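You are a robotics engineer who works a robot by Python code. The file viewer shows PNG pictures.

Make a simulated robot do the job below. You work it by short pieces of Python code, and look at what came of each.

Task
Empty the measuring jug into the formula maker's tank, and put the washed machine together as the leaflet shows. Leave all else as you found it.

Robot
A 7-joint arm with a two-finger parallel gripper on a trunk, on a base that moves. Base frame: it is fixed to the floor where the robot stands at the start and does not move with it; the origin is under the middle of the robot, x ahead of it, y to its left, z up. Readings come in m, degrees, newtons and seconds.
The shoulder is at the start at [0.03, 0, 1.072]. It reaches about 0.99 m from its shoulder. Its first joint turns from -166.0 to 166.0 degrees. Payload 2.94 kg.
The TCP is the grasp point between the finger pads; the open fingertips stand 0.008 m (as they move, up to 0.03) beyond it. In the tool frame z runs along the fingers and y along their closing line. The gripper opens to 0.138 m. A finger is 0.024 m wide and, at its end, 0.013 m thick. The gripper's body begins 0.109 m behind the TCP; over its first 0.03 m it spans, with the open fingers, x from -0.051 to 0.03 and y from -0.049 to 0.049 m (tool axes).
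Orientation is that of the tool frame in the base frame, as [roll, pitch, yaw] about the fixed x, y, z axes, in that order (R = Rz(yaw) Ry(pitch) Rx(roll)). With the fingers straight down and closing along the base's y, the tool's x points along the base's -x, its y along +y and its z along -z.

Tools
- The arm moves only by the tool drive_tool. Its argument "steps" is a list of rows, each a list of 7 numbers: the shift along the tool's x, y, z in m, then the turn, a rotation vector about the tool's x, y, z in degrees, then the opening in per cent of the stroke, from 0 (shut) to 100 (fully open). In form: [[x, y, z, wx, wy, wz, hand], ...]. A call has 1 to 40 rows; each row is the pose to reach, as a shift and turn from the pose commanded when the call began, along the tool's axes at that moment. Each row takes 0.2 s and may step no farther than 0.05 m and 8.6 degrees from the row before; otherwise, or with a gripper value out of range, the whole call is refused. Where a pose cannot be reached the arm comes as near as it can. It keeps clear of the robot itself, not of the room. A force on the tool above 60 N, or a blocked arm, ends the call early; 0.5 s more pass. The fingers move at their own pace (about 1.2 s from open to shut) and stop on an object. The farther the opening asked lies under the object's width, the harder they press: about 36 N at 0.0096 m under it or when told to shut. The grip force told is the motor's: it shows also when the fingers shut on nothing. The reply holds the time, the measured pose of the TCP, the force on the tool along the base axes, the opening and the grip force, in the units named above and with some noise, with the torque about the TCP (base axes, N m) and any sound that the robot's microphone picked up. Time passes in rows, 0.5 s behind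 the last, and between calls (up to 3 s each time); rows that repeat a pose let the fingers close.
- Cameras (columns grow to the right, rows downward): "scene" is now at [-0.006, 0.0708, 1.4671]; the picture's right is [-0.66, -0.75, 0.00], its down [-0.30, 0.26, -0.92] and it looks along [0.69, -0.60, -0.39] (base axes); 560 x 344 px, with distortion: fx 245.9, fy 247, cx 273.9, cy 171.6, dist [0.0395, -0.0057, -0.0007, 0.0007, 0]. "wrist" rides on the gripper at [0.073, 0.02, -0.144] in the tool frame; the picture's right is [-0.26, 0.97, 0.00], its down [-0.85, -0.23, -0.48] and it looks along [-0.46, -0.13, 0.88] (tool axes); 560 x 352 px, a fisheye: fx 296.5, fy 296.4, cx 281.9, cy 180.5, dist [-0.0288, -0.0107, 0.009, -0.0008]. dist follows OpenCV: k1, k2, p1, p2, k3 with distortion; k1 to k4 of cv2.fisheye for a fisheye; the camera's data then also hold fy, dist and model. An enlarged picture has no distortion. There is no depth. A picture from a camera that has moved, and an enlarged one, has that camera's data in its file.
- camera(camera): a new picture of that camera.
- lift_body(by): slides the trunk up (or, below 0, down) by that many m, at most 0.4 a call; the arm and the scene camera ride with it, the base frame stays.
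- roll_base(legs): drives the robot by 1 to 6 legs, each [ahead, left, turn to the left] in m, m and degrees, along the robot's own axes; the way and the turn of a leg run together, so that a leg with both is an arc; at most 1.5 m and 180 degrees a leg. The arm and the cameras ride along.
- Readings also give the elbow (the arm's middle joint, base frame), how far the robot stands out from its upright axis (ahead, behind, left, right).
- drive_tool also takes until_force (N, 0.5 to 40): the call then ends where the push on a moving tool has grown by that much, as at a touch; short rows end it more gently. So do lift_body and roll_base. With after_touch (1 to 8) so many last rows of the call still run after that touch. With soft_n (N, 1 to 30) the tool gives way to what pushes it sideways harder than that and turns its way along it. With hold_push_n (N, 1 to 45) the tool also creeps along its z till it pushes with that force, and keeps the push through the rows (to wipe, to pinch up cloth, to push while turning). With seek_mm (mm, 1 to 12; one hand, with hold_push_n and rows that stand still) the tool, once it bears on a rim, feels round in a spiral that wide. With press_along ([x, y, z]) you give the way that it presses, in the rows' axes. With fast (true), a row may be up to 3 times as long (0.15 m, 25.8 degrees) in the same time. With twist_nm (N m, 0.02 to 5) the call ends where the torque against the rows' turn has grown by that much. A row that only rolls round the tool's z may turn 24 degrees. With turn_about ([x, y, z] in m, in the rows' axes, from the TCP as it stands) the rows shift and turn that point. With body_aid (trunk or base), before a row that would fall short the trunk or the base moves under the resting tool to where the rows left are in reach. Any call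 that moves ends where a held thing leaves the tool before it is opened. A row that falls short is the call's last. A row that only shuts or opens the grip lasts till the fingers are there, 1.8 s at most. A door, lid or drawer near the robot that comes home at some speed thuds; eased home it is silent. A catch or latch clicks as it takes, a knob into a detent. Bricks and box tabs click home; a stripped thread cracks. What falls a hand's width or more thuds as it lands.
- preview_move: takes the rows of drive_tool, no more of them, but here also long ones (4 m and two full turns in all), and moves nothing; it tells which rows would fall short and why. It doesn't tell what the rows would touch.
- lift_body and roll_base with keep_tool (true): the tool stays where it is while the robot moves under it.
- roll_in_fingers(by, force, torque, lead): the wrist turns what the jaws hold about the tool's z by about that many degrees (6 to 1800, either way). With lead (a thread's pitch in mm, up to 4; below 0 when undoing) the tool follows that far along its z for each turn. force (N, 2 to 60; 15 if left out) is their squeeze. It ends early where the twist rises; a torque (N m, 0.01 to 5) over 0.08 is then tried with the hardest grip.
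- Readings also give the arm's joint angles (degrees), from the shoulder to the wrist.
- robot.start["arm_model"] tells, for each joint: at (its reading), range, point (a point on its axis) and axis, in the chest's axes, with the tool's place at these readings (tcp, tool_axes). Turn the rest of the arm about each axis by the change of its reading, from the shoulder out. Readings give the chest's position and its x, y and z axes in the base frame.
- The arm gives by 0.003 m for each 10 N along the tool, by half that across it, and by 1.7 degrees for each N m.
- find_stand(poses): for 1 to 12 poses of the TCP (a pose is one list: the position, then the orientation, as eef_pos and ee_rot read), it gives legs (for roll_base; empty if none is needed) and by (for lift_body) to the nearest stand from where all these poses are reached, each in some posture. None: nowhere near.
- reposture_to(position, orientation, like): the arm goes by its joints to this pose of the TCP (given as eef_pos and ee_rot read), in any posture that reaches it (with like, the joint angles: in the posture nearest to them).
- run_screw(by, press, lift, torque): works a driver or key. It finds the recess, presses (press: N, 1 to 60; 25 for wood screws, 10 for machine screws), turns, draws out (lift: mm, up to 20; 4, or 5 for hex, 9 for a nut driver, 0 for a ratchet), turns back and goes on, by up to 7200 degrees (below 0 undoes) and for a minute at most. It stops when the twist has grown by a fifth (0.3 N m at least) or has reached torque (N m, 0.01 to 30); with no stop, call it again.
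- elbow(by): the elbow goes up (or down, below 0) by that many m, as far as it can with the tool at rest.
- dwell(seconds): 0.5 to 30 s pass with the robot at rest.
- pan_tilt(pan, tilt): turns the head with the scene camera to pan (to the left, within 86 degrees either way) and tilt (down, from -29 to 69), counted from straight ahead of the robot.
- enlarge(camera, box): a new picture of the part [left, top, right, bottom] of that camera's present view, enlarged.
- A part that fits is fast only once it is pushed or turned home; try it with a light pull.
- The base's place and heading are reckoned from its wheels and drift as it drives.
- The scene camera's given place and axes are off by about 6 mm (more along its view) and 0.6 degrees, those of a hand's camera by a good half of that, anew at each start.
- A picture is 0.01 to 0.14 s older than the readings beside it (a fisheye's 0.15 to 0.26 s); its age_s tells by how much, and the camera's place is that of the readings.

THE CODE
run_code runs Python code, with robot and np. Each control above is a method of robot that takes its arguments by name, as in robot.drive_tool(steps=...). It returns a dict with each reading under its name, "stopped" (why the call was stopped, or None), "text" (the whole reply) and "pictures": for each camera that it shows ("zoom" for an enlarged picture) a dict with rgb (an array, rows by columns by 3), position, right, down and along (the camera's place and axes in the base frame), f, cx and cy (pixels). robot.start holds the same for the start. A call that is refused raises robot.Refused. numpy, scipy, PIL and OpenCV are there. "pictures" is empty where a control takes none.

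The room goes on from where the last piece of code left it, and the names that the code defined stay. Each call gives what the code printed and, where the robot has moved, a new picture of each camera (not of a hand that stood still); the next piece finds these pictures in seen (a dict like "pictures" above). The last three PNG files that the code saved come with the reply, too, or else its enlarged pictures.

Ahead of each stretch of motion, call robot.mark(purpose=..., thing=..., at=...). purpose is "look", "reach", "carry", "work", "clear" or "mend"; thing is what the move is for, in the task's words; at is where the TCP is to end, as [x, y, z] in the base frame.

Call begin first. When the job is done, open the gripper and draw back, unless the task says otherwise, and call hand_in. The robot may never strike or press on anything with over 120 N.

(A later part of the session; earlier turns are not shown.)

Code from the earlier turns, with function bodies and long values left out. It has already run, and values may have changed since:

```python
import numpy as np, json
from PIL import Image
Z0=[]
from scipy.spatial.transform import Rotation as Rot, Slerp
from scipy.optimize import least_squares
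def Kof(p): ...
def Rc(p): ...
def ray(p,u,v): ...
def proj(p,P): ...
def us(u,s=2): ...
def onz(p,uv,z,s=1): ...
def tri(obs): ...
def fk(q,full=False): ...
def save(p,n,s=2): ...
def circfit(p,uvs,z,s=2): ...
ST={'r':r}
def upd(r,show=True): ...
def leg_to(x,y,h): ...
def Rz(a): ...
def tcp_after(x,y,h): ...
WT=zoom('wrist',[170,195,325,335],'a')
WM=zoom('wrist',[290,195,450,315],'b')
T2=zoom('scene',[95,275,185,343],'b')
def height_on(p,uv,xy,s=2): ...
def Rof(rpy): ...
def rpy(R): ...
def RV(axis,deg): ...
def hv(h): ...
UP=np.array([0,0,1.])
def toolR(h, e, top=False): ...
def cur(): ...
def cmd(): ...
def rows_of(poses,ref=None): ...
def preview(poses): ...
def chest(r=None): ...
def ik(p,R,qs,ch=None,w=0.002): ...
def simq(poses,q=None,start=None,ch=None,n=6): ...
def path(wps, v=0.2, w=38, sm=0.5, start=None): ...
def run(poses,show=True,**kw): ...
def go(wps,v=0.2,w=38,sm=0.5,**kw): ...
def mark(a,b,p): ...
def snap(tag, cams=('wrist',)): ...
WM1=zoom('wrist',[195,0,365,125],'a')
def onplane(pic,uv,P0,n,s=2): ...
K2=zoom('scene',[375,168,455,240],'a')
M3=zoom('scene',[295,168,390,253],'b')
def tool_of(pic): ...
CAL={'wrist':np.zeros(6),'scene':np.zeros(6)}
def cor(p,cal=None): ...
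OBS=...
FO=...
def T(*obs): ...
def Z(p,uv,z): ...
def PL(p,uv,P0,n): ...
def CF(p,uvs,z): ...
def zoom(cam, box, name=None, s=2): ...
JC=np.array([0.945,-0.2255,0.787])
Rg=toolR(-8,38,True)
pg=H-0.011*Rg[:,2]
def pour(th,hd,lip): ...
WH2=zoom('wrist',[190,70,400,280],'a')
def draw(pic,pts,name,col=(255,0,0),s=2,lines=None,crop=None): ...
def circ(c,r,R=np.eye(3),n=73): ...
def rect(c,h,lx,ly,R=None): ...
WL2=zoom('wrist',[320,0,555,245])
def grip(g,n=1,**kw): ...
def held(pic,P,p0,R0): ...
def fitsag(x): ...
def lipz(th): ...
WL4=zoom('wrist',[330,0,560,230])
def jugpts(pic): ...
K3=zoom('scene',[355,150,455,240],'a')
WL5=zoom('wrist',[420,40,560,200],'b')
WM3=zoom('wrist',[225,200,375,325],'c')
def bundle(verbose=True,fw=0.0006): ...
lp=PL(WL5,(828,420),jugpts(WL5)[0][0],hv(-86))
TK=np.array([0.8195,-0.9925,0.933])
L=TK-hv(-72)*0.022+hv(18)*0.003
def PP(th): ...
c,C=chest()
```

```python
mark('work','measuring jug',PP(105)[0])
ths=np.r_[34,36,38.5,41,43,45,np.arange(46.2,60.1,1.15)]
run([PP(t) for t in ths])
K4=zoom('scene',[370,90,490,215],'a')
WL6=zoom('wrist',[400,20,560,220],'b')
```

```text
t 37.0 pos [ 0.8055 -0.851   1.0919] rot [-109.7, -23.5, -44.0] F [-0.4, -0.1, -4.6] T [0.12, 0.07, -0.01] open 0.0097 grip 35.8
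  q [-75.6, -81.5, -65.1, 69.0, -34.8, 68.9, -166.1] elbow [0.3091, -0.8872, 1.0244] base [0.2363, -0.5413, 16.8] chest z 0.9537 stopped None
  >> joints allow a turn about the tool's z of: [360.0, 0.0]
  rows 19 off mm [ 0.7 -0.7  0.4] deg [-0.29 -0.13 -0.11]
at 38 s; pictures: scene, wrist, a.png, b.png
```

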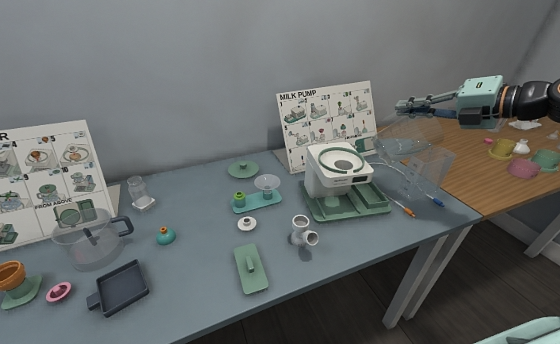

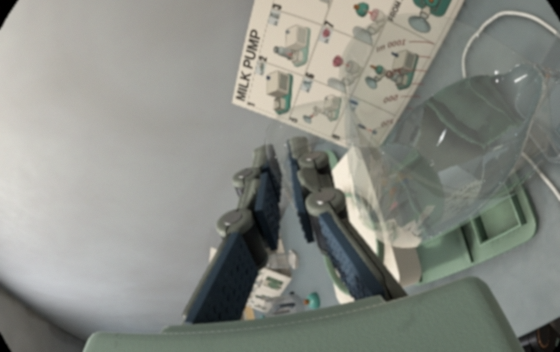

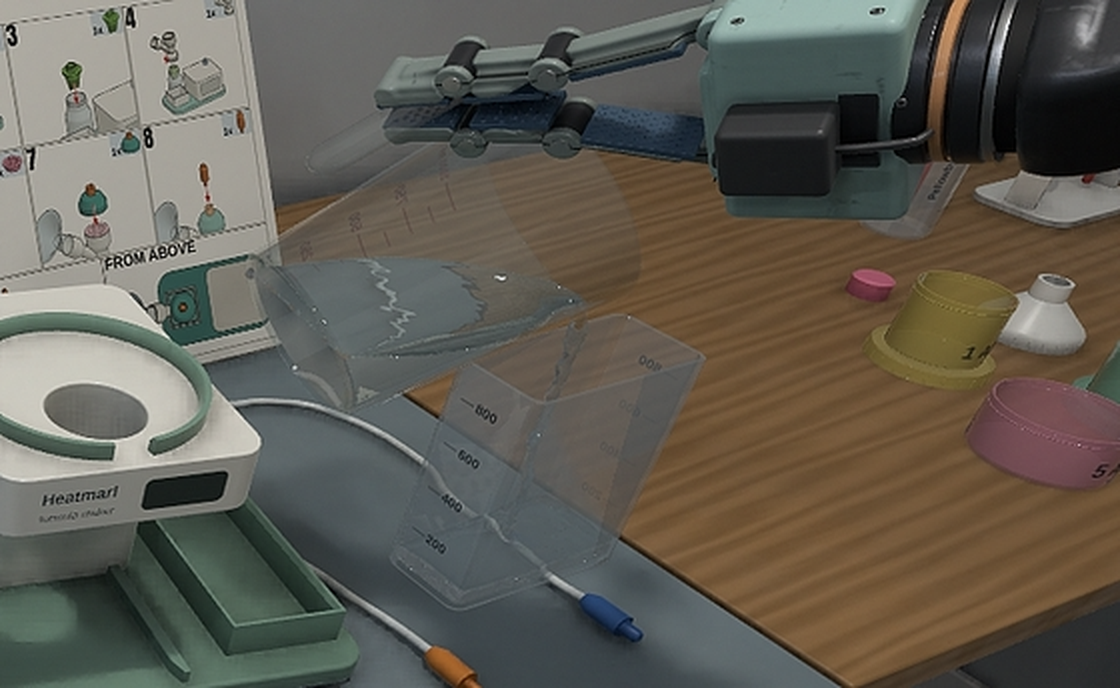

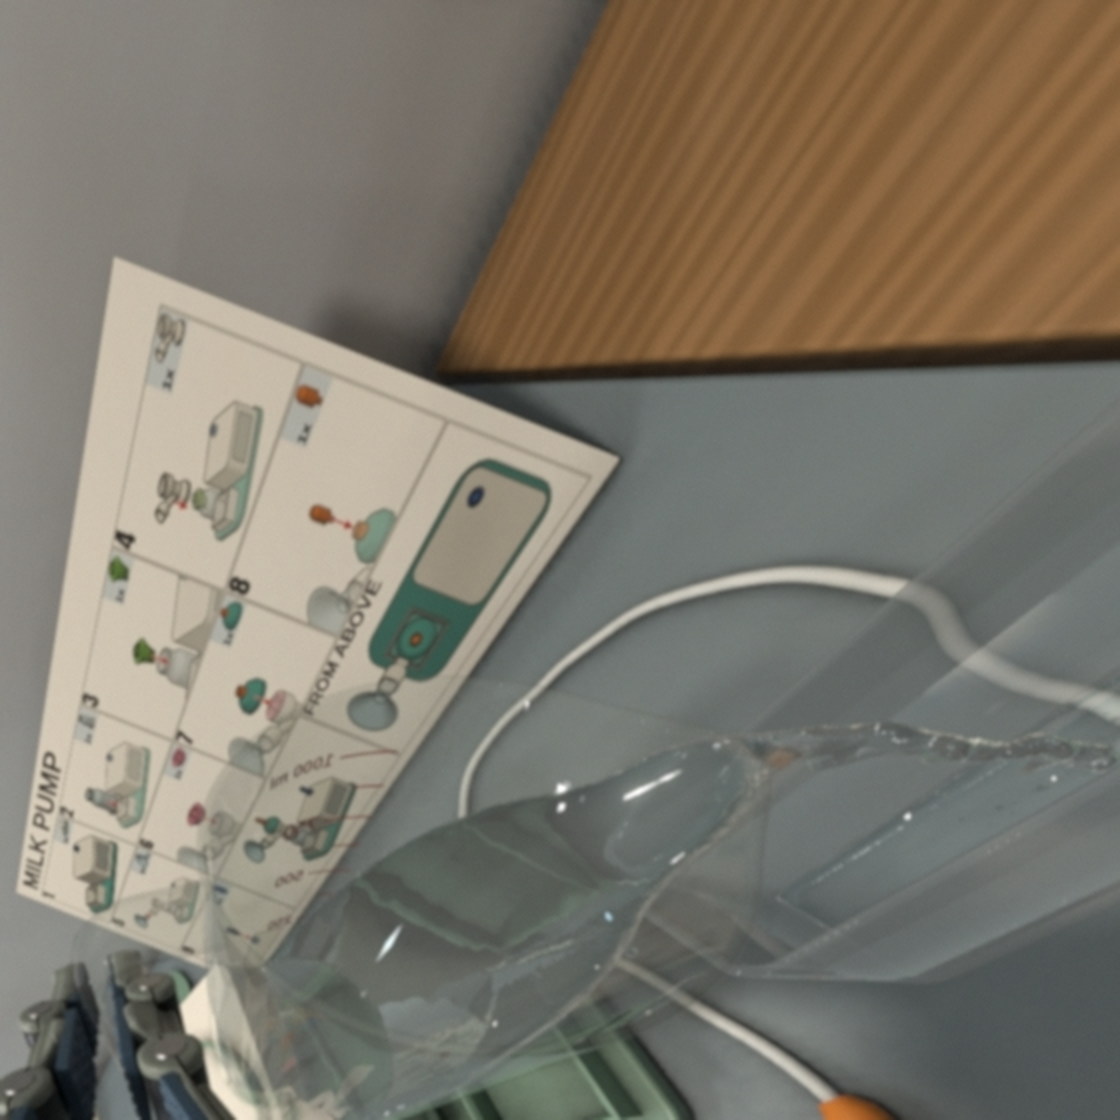

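```python
ths=np.r_[np.arange(61,90.1,1.0),91.5,93.5,96,98.5,101,103.5,105.5,107,108,108]
print(len(ths))
run([PP(t) for t in ths])
upd(robot.dwell(seconds=1.5))
K5=zoom('scene',[380,70,520,215],'a')
WL7=zoom('wrist',[340,0,560,240],'b')
```

```text
40
t 49.1 pos [ 0.8118 -0.9822  1.1263] rot [-78.7, 14.1, -57.6] F [0.0, 0.8, -2.5] T [-0.11, 0.04, 0.0] open 0.0097 grip 35.4
  q [-77.2, -84.2, -77.5, 50.1, 2.3, 63.3, -156.2] elbow [0.3222, -0.8901, 0.9943] base [0.2363, -0.5413, 16.8] chest z 0.9528 stopped None
  >> joints allow a turn about the tool's z of: [350.0, -10.0]
  rows 40 off mm [-0.1 -0.2  0.2] deg [-0.    0.01  0.  ]
t 50.6 pos [ 0.8125 -0.9821  1.1264] rot [-78.7, 14.1, -57.6] F [-0.3, 0.7, -2.1] T [-0.04, 0.03, 0.02] open 0.0097 grip 35.4
  q [-77.2, -84.1, -77.5, 50.1, 2.3, 63.3, -156.1] elbow [0.3222, -0.8901, 0.9943] base [0.2363, -0.5413, 16.8] chest z 0.9528 stopped None
  >> mean force: [0.09, -0.02, -1.34]
at 51 s; pictures: scene, wrist, a.png, b.png
```

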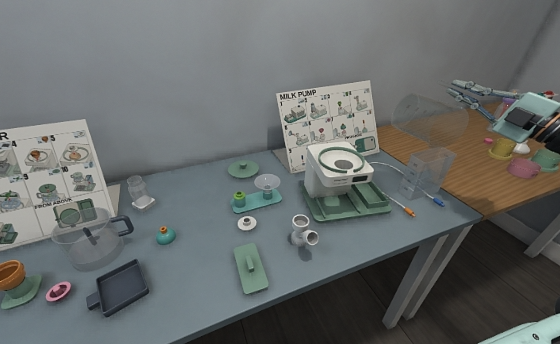

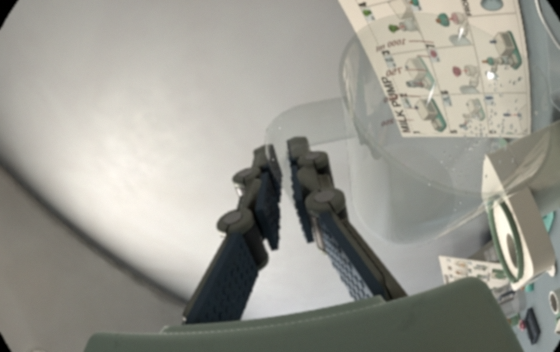

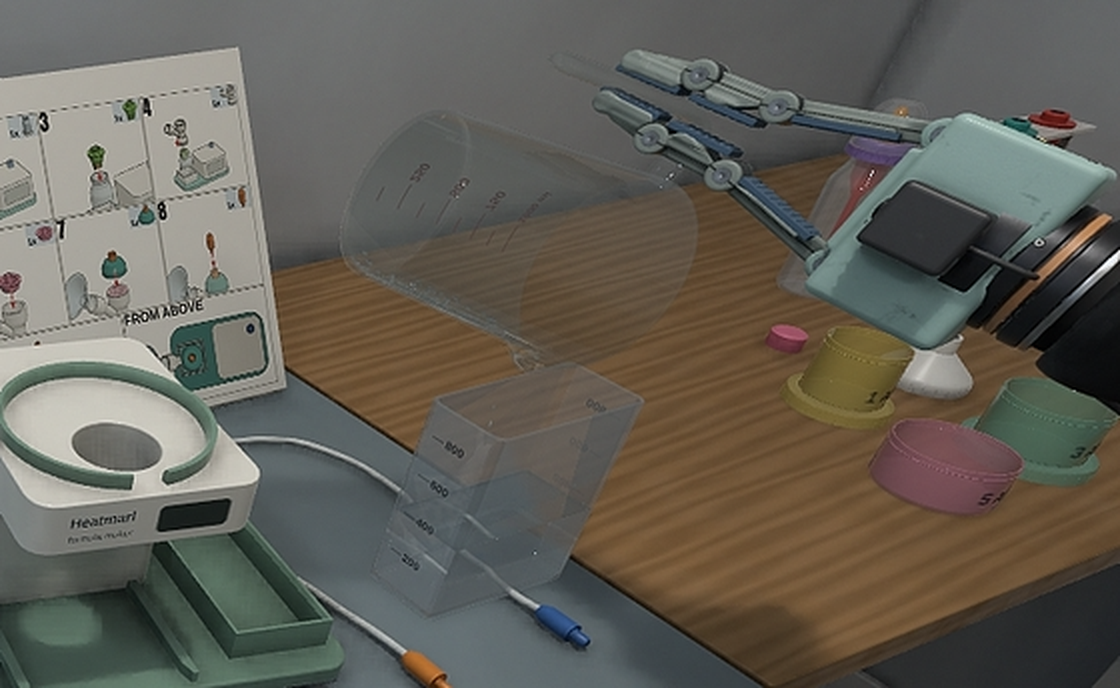

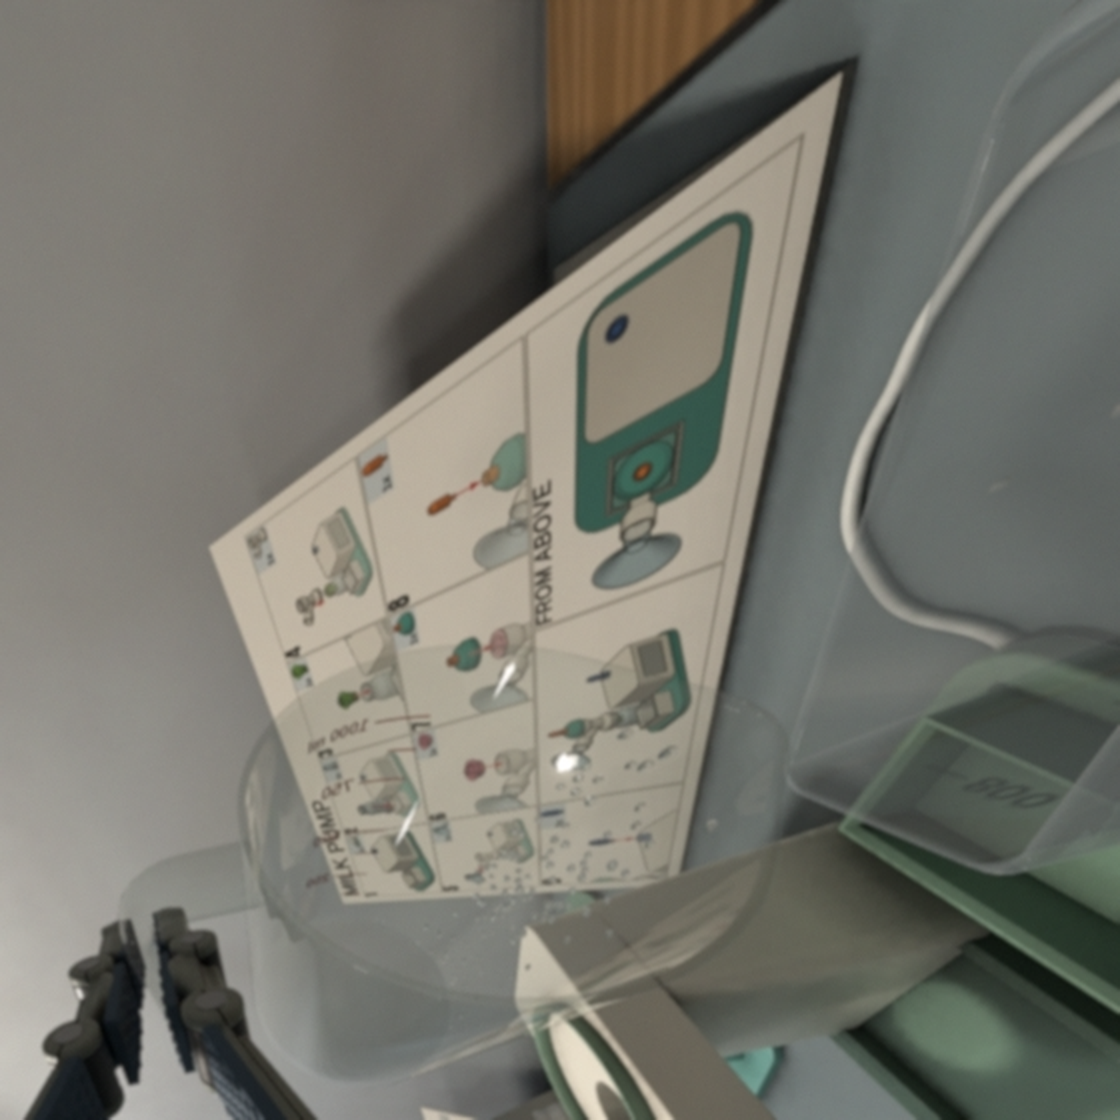

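```python
A4=snap('A4')
OBS['dot']+= [(WL6,(476,497)),(WL7,(616,328))];OBS['lc'].append((WL6,(619,458)))
wps=[PP(t) for t in (95,80,65,50)]+[(PP(33)[0]+[0,0.02,0.03],PP(33)[1],0),((0.80,-0.68,1.125),pour(15,-92,L)[1],0),((0.81,-0.48,1.11),Rz(2)@Rg,0),((0.9,-0.2,1.02),Rg,0),(pg+[0,0.001,0.05],Rg,0),(pg+[0,0.001,0.014],Rg,0,0.08)]
ps=path(wps,v=0.22,w=35,sm=0.6);print(len(ps))
simq(ps[::4]+ps[-1:],n=4);preview(ps[::2]);
Image.new('RGB',(8,8)).save('a.png')
```

```text
34
[ 0.812 -0.979  1.126] [ -77.  -84.  -78.   50.    2.   64. -157.] err 0.0 0.0 elbow [ 0.32 -0.89  1.  ]
[ 0.814 -0.913  1.118] [ -77.  -78.  -79.   55.   -6.   68. -166.] err 0.0 0.0 elbow [ 0.32 -0.88  1.04]
[ 0.805 -0.847  1.088] [ -73.  -76.  -73.   70.  -26.   66. -172.] err 0.0 0.0 elbow [ 0.3  -0.88  1.05]
[ 0.802 -0.769  1.095] [ -67.  -63.  -72.   90.  -38.   52. -170.] err 0.0 0.0 elbow [ 0.26 -0.85  1.13]
[ 0.803 -0.614  1.12 ] [ -59.  -33.  -64.  107.  -46.   38. -146.] err 0.0 0.0 elbow [ 0.25 -0.72  1.26]
[ 0.822 -0.446  1.098] [ -61.   -6.  -57.  106.  -45.   36. -126.] err 0.0 0.0 elbow [ 0.29 -0.55  1.31]
[ 0.872 -0.288  1.048] [ -53.   23.  -48.   90.  -25.   33. -125.] err 0.0 0.0 elbow [ 0.34 -0.39  1.28]
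[ 0.928 -0.157  0.965] [ -45.   47.  -39.   65.  -16.   39. -120.] err 0.0 0.0 elbow [ 0.41 -0.3   1.18]
[ 0.946 -0.128  0.894] [ -43.   56.  -39.   59.  -15.   38. -116.] err 0.0 0.0 elbow [ 0.43 -0.27  1.13]
[ 0.946 -0.128  0.892] [ -43.   57.  -39.   59.  -15.   38. -116.] err 0.0 0.0 elbow [ 0.43 -0.27  1.13]
every row is in reach
at 51 s; pictures: scene, wrist, a.png
```

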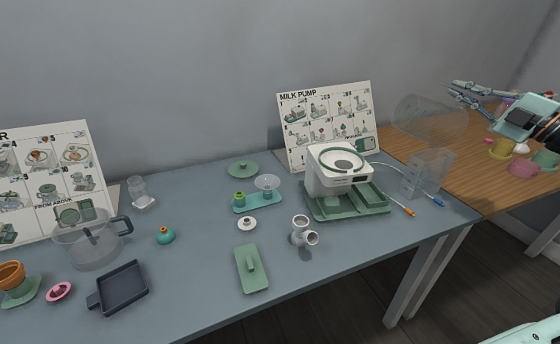

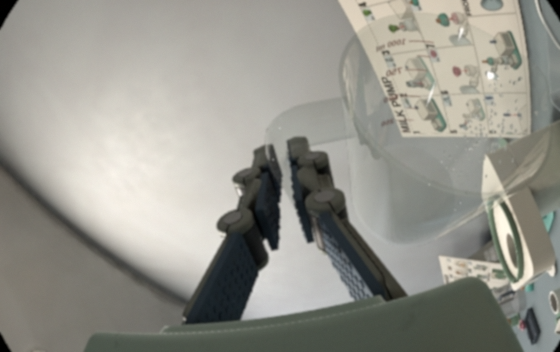

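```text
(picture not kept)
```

```python
mark('carry','measuring jug',pg)
Rb_=RV(hv(-8),-1.0)@Rg
wps[-2]=(pg+[0,0.001,0.05],Rb_,0);wps[-1]=(pg+[0,0.001,0.012],Rb_,0,0.08)
run(path(wps,v=0.21,w=32,sm=0.6))
go([(pg+[0,0.001,-0.003],None,0,0.012)],sm=0.1,until_force=3)
```

```text
t 58.1 pos [ 0.9497 -0.1274  0.8887] rot [178.4, -52.0, -6.5] F [-0.4, -0.1, -0.9] T [0.11, 0.03, 0.04] open 0.0097 grip 35.9
  q [-44.8, 58.9, -43.3, 57.2, -7.9, 38.3, -120.5] elbow [0.4311, -0.2632, 1.1168] base [0.2363, -0.5413, 16.8] chest z 0.951 stopped None
  >> joints allow a turn about the tool's z of: [320.0, -70.0]
  rows 36 off mm [ 3.3  0.2 -1.1] deg [ 0.01 -0.01  0.24]
t 60.1 pos [ 0.947  -0.1286  0.8789] rot [177.5, -52.3, -6.0] F [0.6, 0.1, -0.6] T [0.05, -0.01, -0.01] open 0.0097 grip 36.0
  q [-45.4, 59.7, -43.9, 58.0, -8.6, 37.8, -119.1] elbow [0.4329, -0.2595, 1.1099] base [0.2363, -0.5413, 16.8] chest z 0.951 stopped stopped in row 7: the force on the tool changed by as much as was asked; the commanded pose now lies on the row's line, as far along as the tool got
  >> joints allow a turn about the tool's z of: [320.0, -70.0]
  >> stopped in row 7: the force on the tool changed by as much as was asked; the commanded pose now lies on the row's line, as far along as the tool got
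at 60 s; pictures: scene, wrist
```

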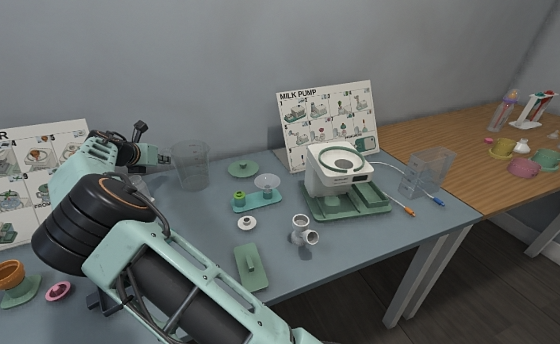

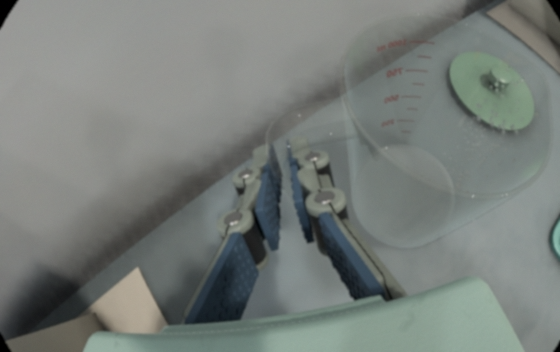

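```python
def run(poses,show=True,**kw):
    n=len(poses);k=int(np.ceil(n/40));per=int(np.ceil(n/k))
    for i in range(0,n,per):
        ch=poses[i:i+per];c0=cmd()
        r=robot.drive_tool(steps=rows_of(ch),**kw)
        upd(r,show)
        if r['stopped']:
            pm=cur()[0];best=None;prev=c0
            for q in ch:
                d=q[0]-prev[0];t=np.clip((pm-prev[0])@d/max(d@d,1e-12),0,1);e=np.linalg.norm(prev[0]+t*d-pm)
                if best is None or e<best[0]: best=(e,prev[0]+t*d,Slerp([0,1],Rot.from_matrix([prev[1],q[1]]))(t).as_matrix(),q[2])
                prev=q
            ST['cmd']=(best[1],best[2]) if "row's line" in r['stopped'] else None;ST['g']=best[3];return r
        ST['cmd']=(ch[-1][0].copy(),ch[-1][1].copy());ST['g']=ch[-1][2]
    p,R=cur()
    if show: print('  rows',n,'off mm',np.round((p-ST['cmd'][0])*1000,1),'deg',np.round(np.degrees(Rot.from_matrix(R@ST['cmd'][1].T).as_rotvec()),2))
    if any(k in kw for k in ('soft_n','hold_push_n')): ST['cmd']=None
    return r
ST['cmd']=(np.r_[(pg+[0,0.001,0])[:2],0.8789],Rb_)
PTS=bundle(False)
TZ=0.783
print('tray corner tri',T((T2,(660,115)),(Z0[2],(778,338))),T((T2,(772,401)),(Z0[2],(975,514))),T((T2,(400,638)),(Z0[2],(809,609))))
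b1=Z(T2,(432,671),TZ);print(b1,height_on(cor(T2),(400,638),b1))
for z in (0.799,0.803):
    c=np.array([Z(T2,uv,z) for uv in [(663,109),(775,402),(398,643),(305,304)]]);t=np.array([Z(T2,uv,z-0.002) for uv in [(236,478),(262,580),(356,517),(328,428)]])
    print(c,c.mean(0),np.linalg.norm(c-np.roll(c,1,0),axis=1),[np.degrees(np.arctan2(*(c[i]-c[j])[1::-1])) for i,j in((0,3),(1,2),(0,1),(3,2))]);print(t,t.mean(0),np.linalg.norm(t-np.roll(t,1,0),axis=1))
for n,o in dict(lback=[(M3,(318,442)),(WM,(776,502))],rback=[(M3,(553,407)),(WM,(435,520))],ltip=[(M3,(385,613)),(WM,(827,268))],rtip=[(M3,(647,566)),(WM,(447,294))],sFLb=[(M3,(700,540)),(WM,(334,324))],sFRb=[(M3,(850,516)),(WM,(112,339))]).items(): print(n,T(*o))
print('rail inner top',[Z(WM,uv,0.807) for uv in [(462,322),(446,519),(805,297),(766,502)]])
for z in (0.951,):
    print('hole',CF(WM1,[(484,460),(650,274),(823,460),(650,652),(530,330),(775,595)],z),CF(WM3,[(308,560),(430,384),(545,560),(430,729),(510,440),(345,675)],z))
    print('ring outer',CF(WM1,[(97,380),(530,857),(957,380),(800,3),(250,3),(230,720),(800,740)],0.959),'inner',CF(WM1,[(148,400),(906,380),(372,0),(690,0),(530,822)],0.951))
print('head underside',PL(M3,(560,389),PTS['nL']-hv(6)*0.005,hv(6)),PL(M3,(560,326),PTS['nL']-hv(6)*0.005,hv(6)), [Z(WM1,uv,0.951) for uv in [(1092,200),(835,890),(0,735),(690,968)]])
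print(PTS['nL'],PTS['nR'],PTS['pump'])
```

```text
wrist [-1.8132 -1.1838 -4.8945] [ 0.3559 -0.0785  0.4706] sd [0.318  0.5254 0.4869] [0.0738 0.0343 0.0481]
scene [-1.897  -4.9944 -4.7357] [-0.2491  0.0428  0.2196] sd [1.6432 1.9554 1.085 ] [0.1111 0.0951 0.0513]
tray corner tri (array([ 0.6211, -0.1342,  0.7952]), [0.0003, 0.0003]) (array([ 0.5397, -0.1865,  0.7968]), [0.0001, 0.0001]) (array([ 0.4927, -0.1155,  0.7977]), [0.0001, 0.0001])
[ 0.4913 -0.1183  0.783 ] [ 0.4907 -0.1178  0.8025]
[[ 0.6201 -0.1364  0.799 ]
 [ 0.5383 -0.1881  0.799 ]
 [ 0.4912 -0.116   0.799 ]
 [ 0.574  -0.0615  0.799 ]] [ 0.5559 -0.1255  0.799 ] [0.088  0.0967 0.0861 0.0991] [np.float64(-58.409527823340156), np.float64(-56.81791492343872), np.float64(32.304260855515956), np.float64(33.38946864487402)]
[[ 0.5329 -0.0615  0.797 ]
 [ 0.5088 -0.0778  0.797 ]
 [ 0.5211 -0.0942  0.797 ]
 [ 0.543  -0.0789  0.797 ]] [ 0.5265 -0.0781  0.797 ] [0.0202 0.0291 0.0206 0.0267]
[[ 0.6176 -0.1383  0.803 ]
 [ 0.5363 -0.1897  0.803 ]
 [ 0.4895 -0.118   0.803 ]
 [ 0.5718 -0.0638  0.803 ]] [ 0.5538 -0.1275  0.803 ] [0.0875 0.0961 0.0856 0.0985] [np.float64(-58.409527823340106), np.float64(-56.817914923438686), np.float64(32.30426085551598), np.float64(33.38946864487408)]
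[[ 0.5309 -0.0638  0.801 ]
 [ 0.507  -0.08    0.801 ]
 [ 0.5192 -0.0963  0.801 ]
 [ 0.5409 -0.0812  0.801 ]] [ 0.5245 -0.0803  0.801 ] [0.02   0.0289 0.0205 0.0265]
lback (array([ 0.7979, -0.6306,  0.8073]), [0.0004, 0.0004])
rback (array([ 0.8092, -0.7384,  0.8066]), [0.0002, 0.0002])
ltip (array([ 0.7081, -0.6381,  0.805 ]), [0.0005, 0.0005])
rtip (array([ 0.7203, -0.7493,  0.8058]), [0.0001, 0.0001])
sFLb (array([ 0.7374, -0.7794,  0.7987]), [0.0003, 0.0003])
sFRb (array([ 0.7445, -0.8471,  0.7986]), [0.0006, 0.0006])
rail inner top [array([ 0.7297, -0.7435,  0.807 ]), array([ 0.8086, -0.735 ,  0.807 ]), array([ 0.7179, -0.6429,  0.807 ]), array([ 0.7988, -0.6334,  0.807 ])]
hole (array([ 0.765, -0.689]), np.float64(0.026476228125486414), np.float64(0.00037791071518761266)) (array([ 0.7645, -0.6905]), np.float64(0.025563280569922426), np.float64(0.00030765837691613604))
ring outer (array([ 0.7855, -0.6867]), np.float64(0.06402847344102476), np.float64(0.0004563724919692952)) inner (array([ 0.7857, -0.6866]), np.float64(0.058799798599445084), np.float64(0.00034963576384578615))
head underside [ 0.7171 -0.6946  0.9149] [ 0.7165 -0.6891  0.9479] [array([ 0.7214, -0.7475,  0.951 ]), array([ 0.71  , -0.6445,  0.951 ]), array([ 0.8463, -0.609 ,  0.951 ]), array([ 0.7263, -0.6228,  0.951 ])]
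[ 0.7209 -0.6832  0.9592] [ 0.7231 -0.7035  0.9592] [ 0.6526 -0.5537  0.8563]
at 60 s; pictures: none, as the robot has not moved
```

```python
MH=6.3;MF=np.array([0.8036,-0.6845,0.]);mx,my=hv(MH),hv(MH+90)
def BX(c,h,lx,ly,z0,z1): return ('b',np.r_[c[0],c[1],(z0+z1)/2],Rz(h),np.array([lx,ly,z1-z0])/2)
def CY(c,r,z0,z1): return ('c',np.r_[c[0],c[1],(z0+z1)/2],r,(z1-z0)/2)
def leaf(a,b):
    a=np.r_[a,TZ];b=np.r_[b,TZ];y=(a-b)/np.linalg.norm(a-b);x=np.cross(y,UP);z=UP*np.cos(0.38)+x*np.sin(0.38)
    return ('b',(a+b)/2+z*0.14,np.array([np.cross(y,z),y,z]).T,np.array([0.004,np.linalg.norm(a-b)/2,0.14]))
OB=dict(table=BX(hv(17)*0.655+hv(107)*-0.3,17,0.63,4,0.75,TZ),wall=BX(hv(17)*1.1,17,0.2,5,0,2),
 mbase=BX(MF-mx*0.02-my*0.045,MH,0.17,0.245,TZ,0.799),col=BX(MF+mx*0.033,MH,0.066,0.14,TZ,0.951),head=BX(MF-mx*0.011,MH,0.155,0.14,0.917,0.959),
 pump=CY((0.6526,-0.5537),0.024,TZ,0.858),spout=BX((0.615,-0.565),18,0.06,0.03,0.815,0.87),tank=BX(TK,-72,0.128,0.055,TZ,0.933),
 cont=CY((0.668,-0.03),0.059,TZ,0.892),chandle=CY((0.715,-0.09),0.016,0.82,0.885),bottle=CY((0.837,-0.083),0.024,TZ,0.889),jug=CY(JC,0.06,TZ,0.928),
 leaf1=leaf((0.641,0.377),(0.787,-0.014)),leaf2=leaf((0.975,-0.57),(1.081,-0.977)),funnel=CY((0.56,0.09),0.03,TZ,0.85),shield=CY((0.83,-0.485),0.04,TZ,0.855),valve=CY((0.803,-0.387),0.018,TZ,0.836),
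 bulb=CY((0.675,-0.175),0.025,TZ,0.825),motor=BX((0.57,0.51),10,0.125,0.23,TZ,0.86))
print(T((WL4,(214,232)),(WL7,(208,547)),(K5,(240,45))))
def sdf(o,P):
    if o[0]=='b': d=np.abs((P-o[1])@o[2])-o[3]
    else: d=np.c_[np.linalg.norm((P-o[1])[:,:2],axis=1)-o[2],np.abs(P[:,2]-o[1][2])-o[3]]
    return np.linalg.norm(np.maximum(d,0),axis=1)+np.minimum(d.max(1),0)
def tipz(g): return float(np.interp(g,[0,0.015,0.028,0.045,0.06,0.08,0.1,0.12,0.138],[0.0275,0.029,0.0298,0.030,0.0294,0.027,0.023,0.0165,0.008]))
def grid(x,y,z): return np.array(np.meshgrid(x,y,z)).reshape(3,-1).T
def handpts(g):
    zt=tipz(g);ls=np.linspace;out=[]
    for s in (1,-1):
        out+=[np.c_[grid([-.012,.012],[s*g/2,s*(g/2+.013)],ls(zt-.028,zt,4)),np.zeros(16)],np.c_[grid([-.014,.014],[s*g/2,s*(g/2+.024)],ls(zt-.085,zt-.03,7)),np.zeros(28)]]
    B=grid(ls(-.03,.03,4),ls(-.049,.049,6),ls(-.17,-.109,4));B2=grid([-.051],ls(-.02,.02,3),ls(-.15,-.112,4))
    out+=[np.c_[B,np.zeros(len(B))],np.c_[B2,np.zeros(len(B2))],[[.078,.021,-.153,.024]],[[0,0,z,.043] for z in (-.19,-.22,-.25,-.28)]]
    return np.vstack(out)
def check(ps,skip=(),held=None,lim=0.03,arm=True,q=None,ch=None):
    best={};q=np.array(ST['r']['joint angles']) if q is None else q;c,C=ch or chest();me=0;qs=[]
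    for i,(p,R,g) in enumerate(ps):
        hp=handpts(g if held is None else held[0])
        if held is not None and held[1] is not None: hp=np.r_[hp,np.c_[held[1],np.zeros(len(held[1]))]]
        P=p+hp[:,:3]@R.T;rad=hp[:,3]
        if arm:
            q,e,a=ik(p,R,q,ch);me=max(me,e);qs.append(q);J=c+fk(q,True)[2]@C.T
            A=np.r_[np.linspace(J[1],J[3],6),np.linspace(J[3],J[5],8)];P=np.r_[P,A];rad=np.r_[rad,[0.06]*14]
        for n,o in OB.items():
            if n in skip: continue
            d=(sdf(o,P)-rad).min()
            if d<best.get(n,(lim,))[0]: best[n]=(round(float(d),4),i)
    print('rows',len(ps),'near',best)
    if arm:
        qs=np.array(qs);print('  ik err',round(me,4),'q end',np.round(q),'min',np.round(qs.min(0)),'max',np.round(qs.max(0)))
    return q
TRH=-57.5;TRC=np.array([0.555,-0.1265,TZ]);Rt=toolR(TRH,60)
tipT=TRC-hv(TRH)*(0.0435+0.0125)+UP*0.0085;pt=tipT-Rt[:,2]*0.03
p0=cmd()[0]
wps=[(p0-Rb_[:,2]*0.06,Rb_,0.028,0.1),((0.8,-0.2,1.0),toolR(-45,70,True),0.035),((0.66,-0.24,1.0),toolR(-125,90,True),0.045),((0.54,-0.14,0.96),toolR(-20,75),0.05),(pt-Rt[:,2]*0.085,Rt,0.05),(pt-Rt[:,2]*0.05,Rt,0.05,0.1)]
ST['g']=0.028
ps=path(wps,w=41);check(ps);preview(ps[::2]);
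```

```text
(array([ 1.2271, -0.9336,  1.0457]), [0.0002, 0.001, 0.0011])
rows 38 near {'bottle': (0.0208, 0), 'jug': (-0.0002, 0)}
  ik err 0.0 q end [-88.  66. -75.  62.  33.  96. 102.] min [ -99.   23.  -80.   43.   -9.   37. -119.] max [-38.  66. -40.  93.  33.  98. 103.]
would fall short: row 15, 16, 17, 18, 19 (row 15: joint 7 at its end (1 is at the shoulder); short by 0.007 m and 66.0 degrees; another posture of the arm reaches the last pose; with body_aid the robot looks for a place from which the rows are in reach)
at 60 s; pictures: scene, wrist
```

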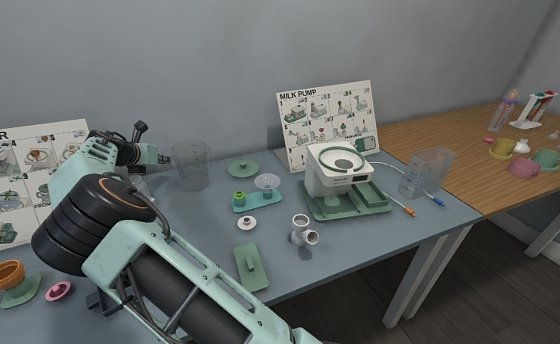

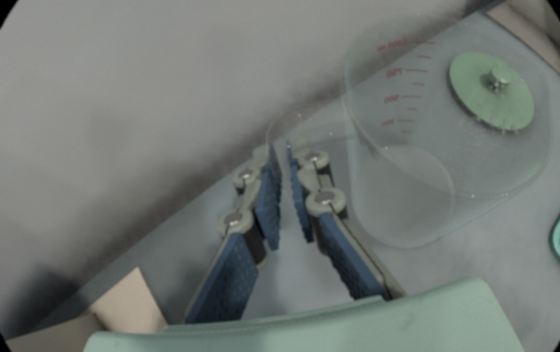

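```python
def rows_of(poses,ref=None):
    p0,R0=ref or cmd();out=[];last=np.zeros(3)
    for p,R,g in poses:
        w=np.degrees(Rot.from_matrix(R0.T@R).as_rotvec());n=np.linalg.norm(w)
        if n>1e-6:
            w2=w*(n-360)/n
            if np.linalg.norm(w2-last)<np.linalg.norm(w-last): w=w2
        last=w;out.append([*map(float,R0.T@(p-p0)),*map(float,w),float(np.clip(g/0.138*100,0,100))])
    return out
OB['leaf2']=leaf((0.975,-0.57),(1.081,-0.977))
preview(ps);
```

```text
every row is in reach
at 60 s; pictures: scene, wrist
```

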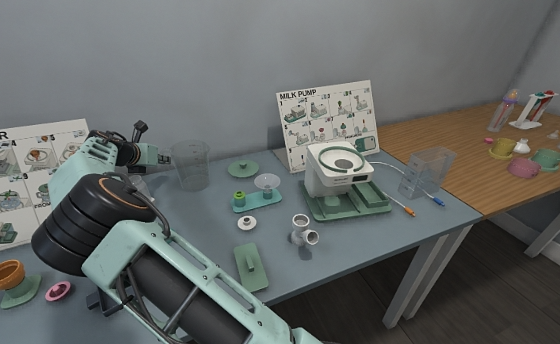

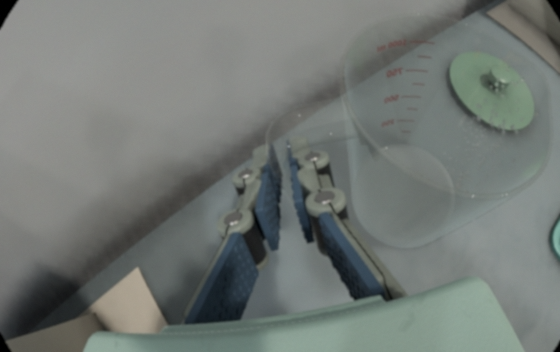

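```python
mark('clear','measuring jug',p0-Rb_[:,2]*0.06)
grip(0.028,1,show=False)
run(ps[:6],show=False)
mark('reach','drip tray',pt)
try:
    run(ps[6:])
except robot.Refused as e:
    print(e)
WTr=zoom('wrist',[170,20,400,250],'a')
```

```text
t 69.6 pos [ 0.5034 -0.0453  0.862 ] rot [-179.8, 30.2, 122.6] F [-0.2, 0.5, 0.3] T [0.01, -0.02, 0.03] open 0.0485 grip 0.1
  q [-87.2, 65.9, -74.2, 61.8, 32.2, 95.7, 102.6] elbow [0.2101, -0.2065, 1.0879] base [0.2363, -0.5412, 16.8] chest z 0.9512 stopped None
  >> joints allow a turn about the tool's z of: [80.0, -310.0]
  rows 32 off mm [-0.   0.2  1.2] deg [-0.26  0.04 -0.  ]
at 70 s; pictures: scene, wrist, a.png
```

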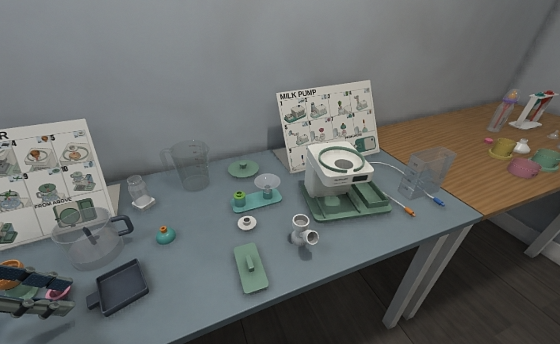

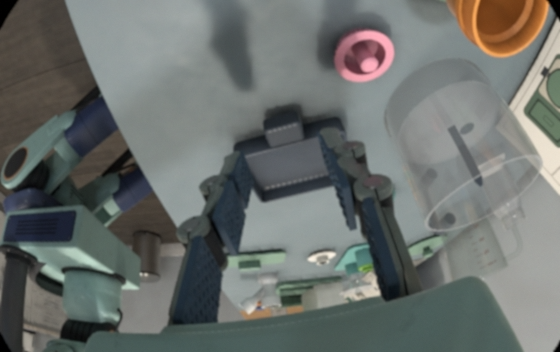

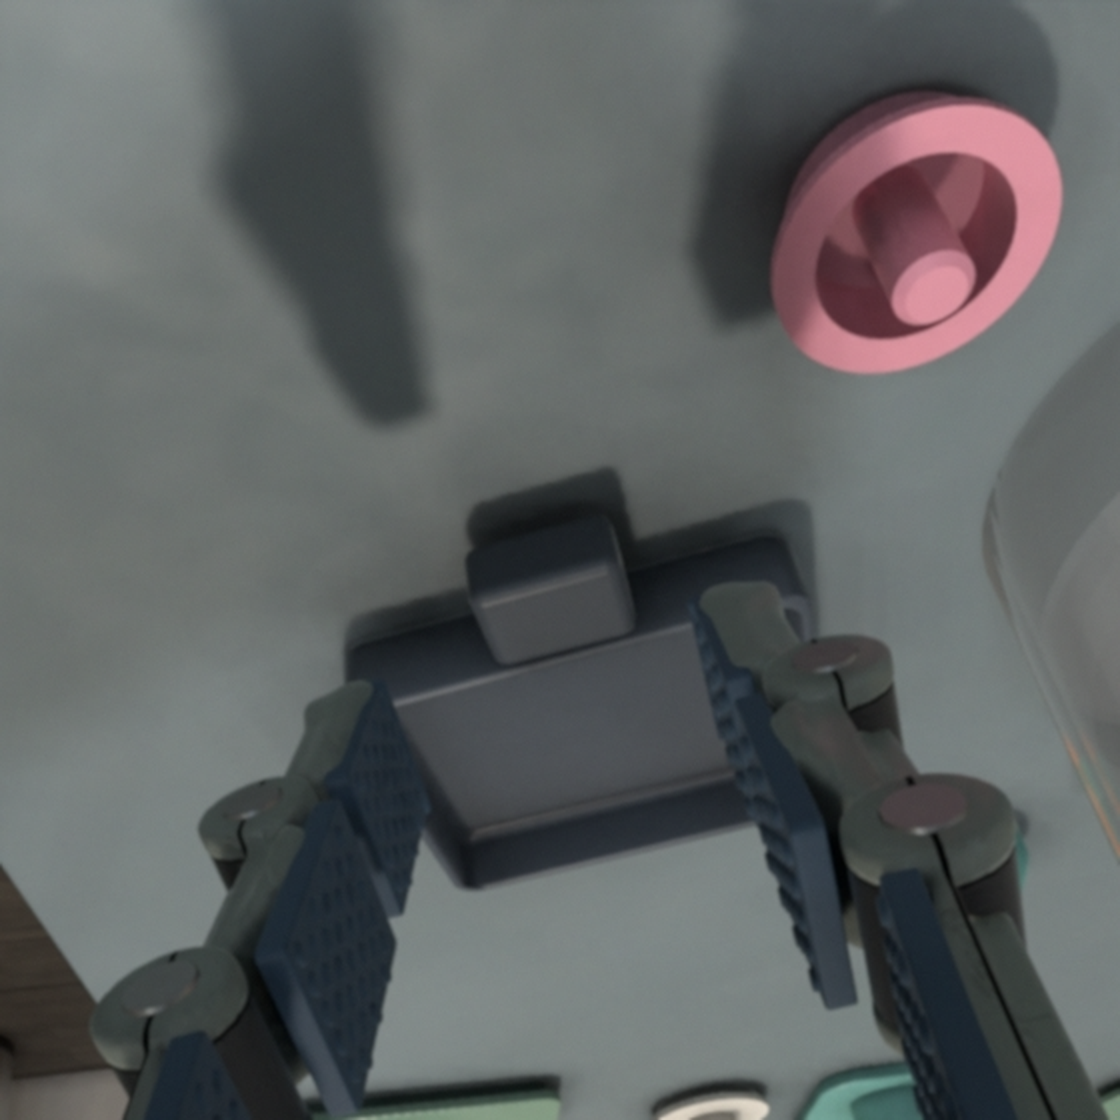

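```python
A5=snap('A5')
WC=zoom('wrist',[375,50,550,240],'a')
SC=zoom('scene',[40,195,160,322],'b')
WF=zoom('wrist',[430,0,560,75],'c')
print('tab corners',T((T2,(263,577)),(WTr,(479,607))),T((T2,(239,480)),(WTr,(616,566))),T((T2,(356,519)),(WTr,(500,665))),T((T2,(772,401)),(WTr,(468,888))),T((T2,(432,670)),(WTr,(349,648))))
for z in (0.797,):
    c=np.array([Z(WTr,uv,z) for uv in [(476,606),(620,565),(499,665),(636,630)]]);print(c,(c-TRC)@hv(TRH),(c-TRC)@hv(TRH+90))
c=np.array([Z(WTr,uv,0.801) for uv in [(400,703),(690,624),(480,888),(745,825)]]);print((c-TRC)@hv(TRH),(c-TRC)@hv(TRH+90))
```

```text
tab corners (array([ 0.5099, -0.0774,  0.7966]), [0.0003, 0.0003]) (array([ 0.5326, -0.0621,  0.7965]), [0.0, 0.0]) (array([ 0.5203, -0.0942,  0.7962]), [0.0007, 0.0007]) (array([ 0.5397, -0.1862,  0.7958]), [0.0005, 0.0005]) (array([ 0.4938, -0.1155,  0.7773]), [0.0001, 0.0001])
[[ 0.5094 -0.0769  0.797 ]
 [ 0.5329 -0.0612  0.797 ]
 [ 0.519  -0.093   0.797 ]
 [ 0.5432 -0.0779  0.797 ]] [-0.0663 -0.0669 -0.0476 -0.0474] [-0.0118  0.0164 -0.0124  0.0162]
[-0.0488 -0.0499  0.0336  0.0336] [-0.0335  0.0267 -0.0403  0.03  ]
at 70 s; pictures: a.png, b.png, c.png
```

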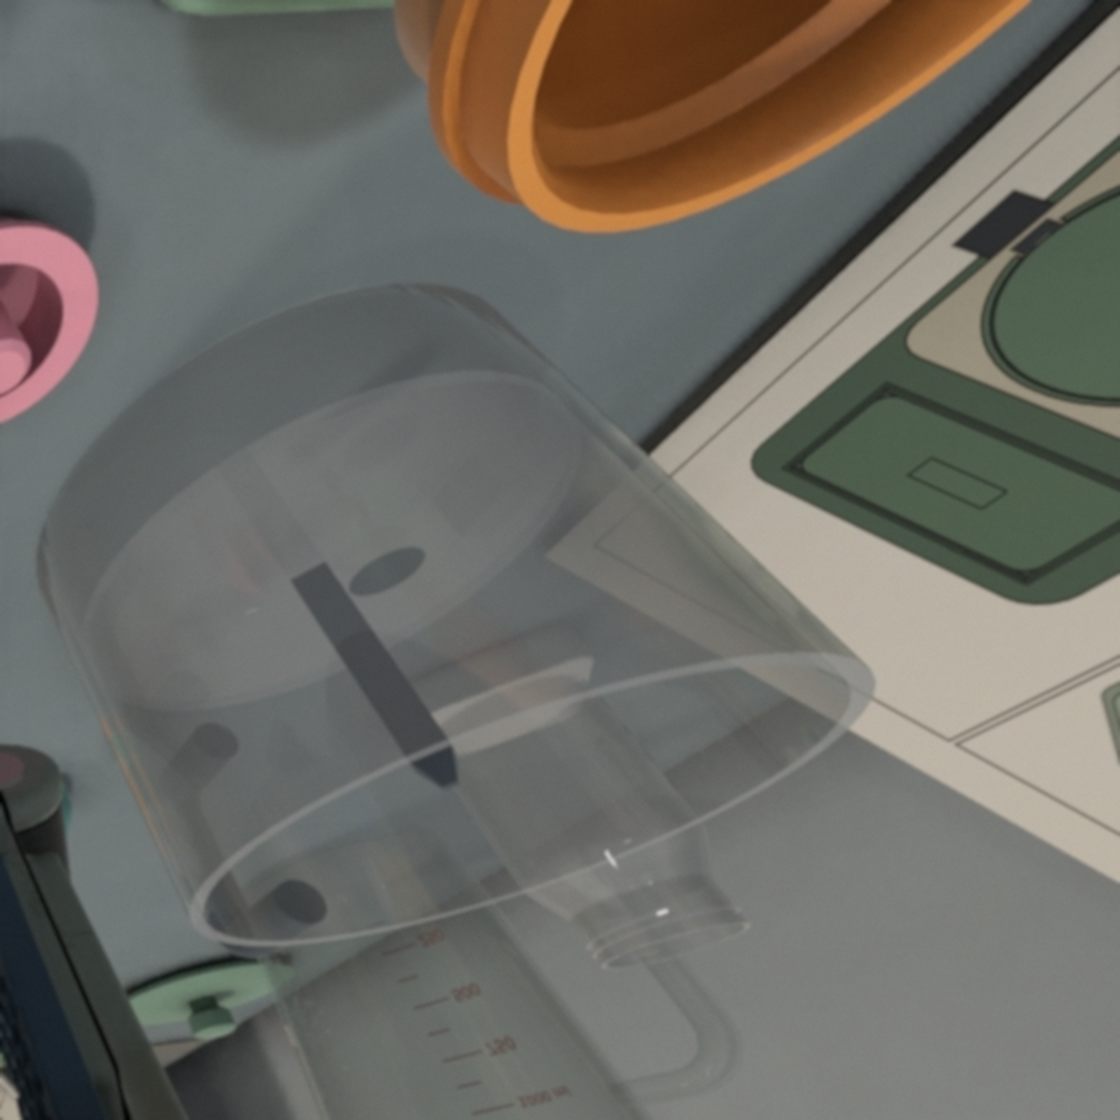

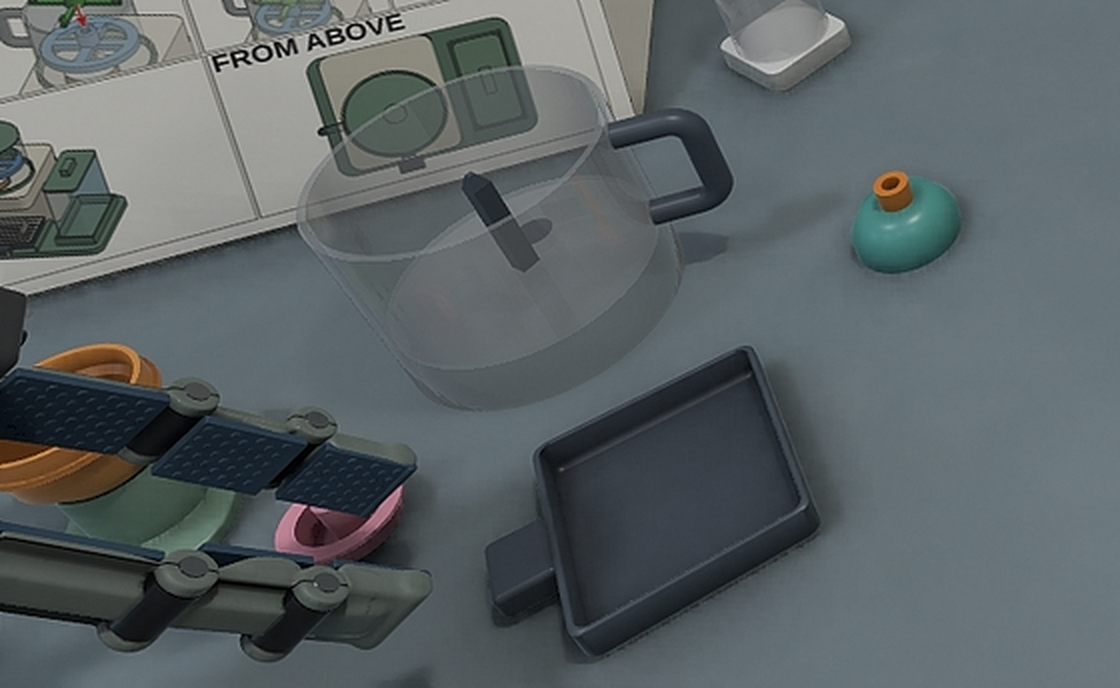

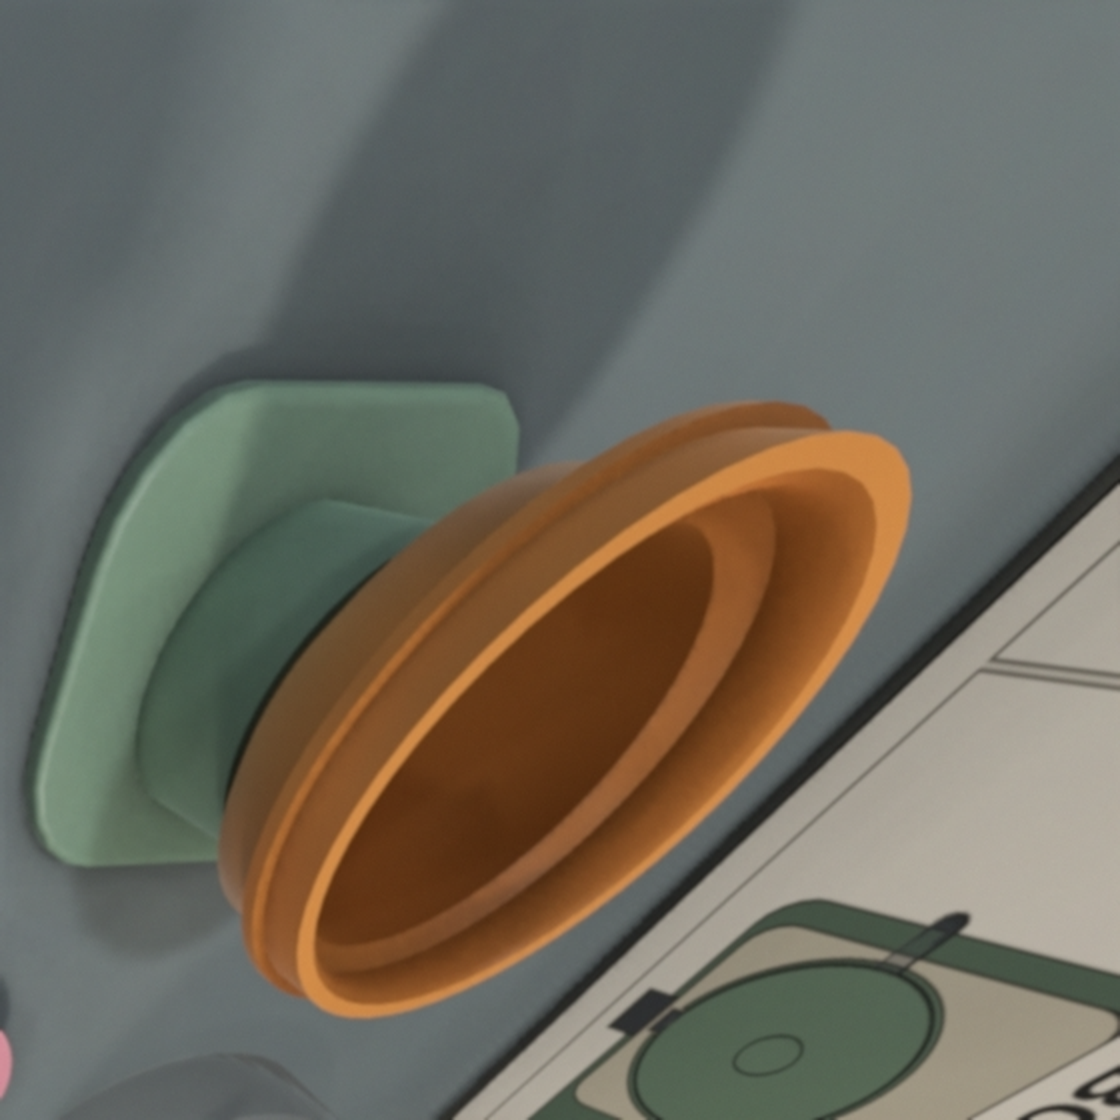

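```python
TZ=0.782
TRC=TRC-hv(TRH)*0.003+hv(TRH+90)*0.002;TRC[2]=TZ
tipT=TRC-hv(TRH)*(0.0435+0.012)+UP*0.008;pt=tipT-Rt[:,2]*0.03
go([(pt,Rt,0.046,0.06)],sm=0.4)
grip(0.019,1)
Wg=zoom('wrist',[170,80,400,290])
pG,RG=tool_of(Wg)
def traylines(): return [rect(TRC+UP*0.0165,TRH,0.087,0.098),rect(TRC,TRH,0.087,0.098),rect(TRC-hv(TRH)*0.0535+UP*0.0145,TRH,0.02,0.028)]
draw(Wg,None,'a',lines=traylines())
```

```text
t 71.3 pos [ 0.5179 -0.0645  0.8152] rot [-179.8, 30.2, 122.6] F [-1.1, 0.3, 0.0] T [0.02, 0.01, -0.01] open 0.0456 grip 0.0
  q [-88.4, 67.4, -72.6, 69.7, 33.0, 88.2, 101.0] elbow [0.2043, -0.2041, 1.078] base [0.2363, -0.5413, 16.8] chest z 0.9512 stopped None
  >> joints allow a turn about the tool's z of: [80.0, -310.0]
  rows 7 off mm [ 0.7 -1.1 -0.8] deg [-0.26  0.04 -0.  ]
t 72.1 pos [ 0.5178 -0.0644  0.8153] rot [-179.8, 30.0, 122.6] F [-0.2, 0.2, 0.4] T [0.0, 0.01, -0.02] open 0.0306 grip 33.9
  q [-88.4, 67.4, -72.6, 69.7, 33.0, 88.1, 101.0] elbow [0.2043, -0.2041, 1.078] base [0.2363, -0.5413, 16.8] chest z 0.9512 stopped None
  >> mean force: [-0.23, 0.15, 0.22]
  >> joints allow a turn about the tool's z of: [80.0, -310.0]
  rows 1 off mm [ 0.6 -1.  -0.7] deg [-0.09  0.15 -0.  ]
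at 72 s; pictures: scene, wrist, a.png
```

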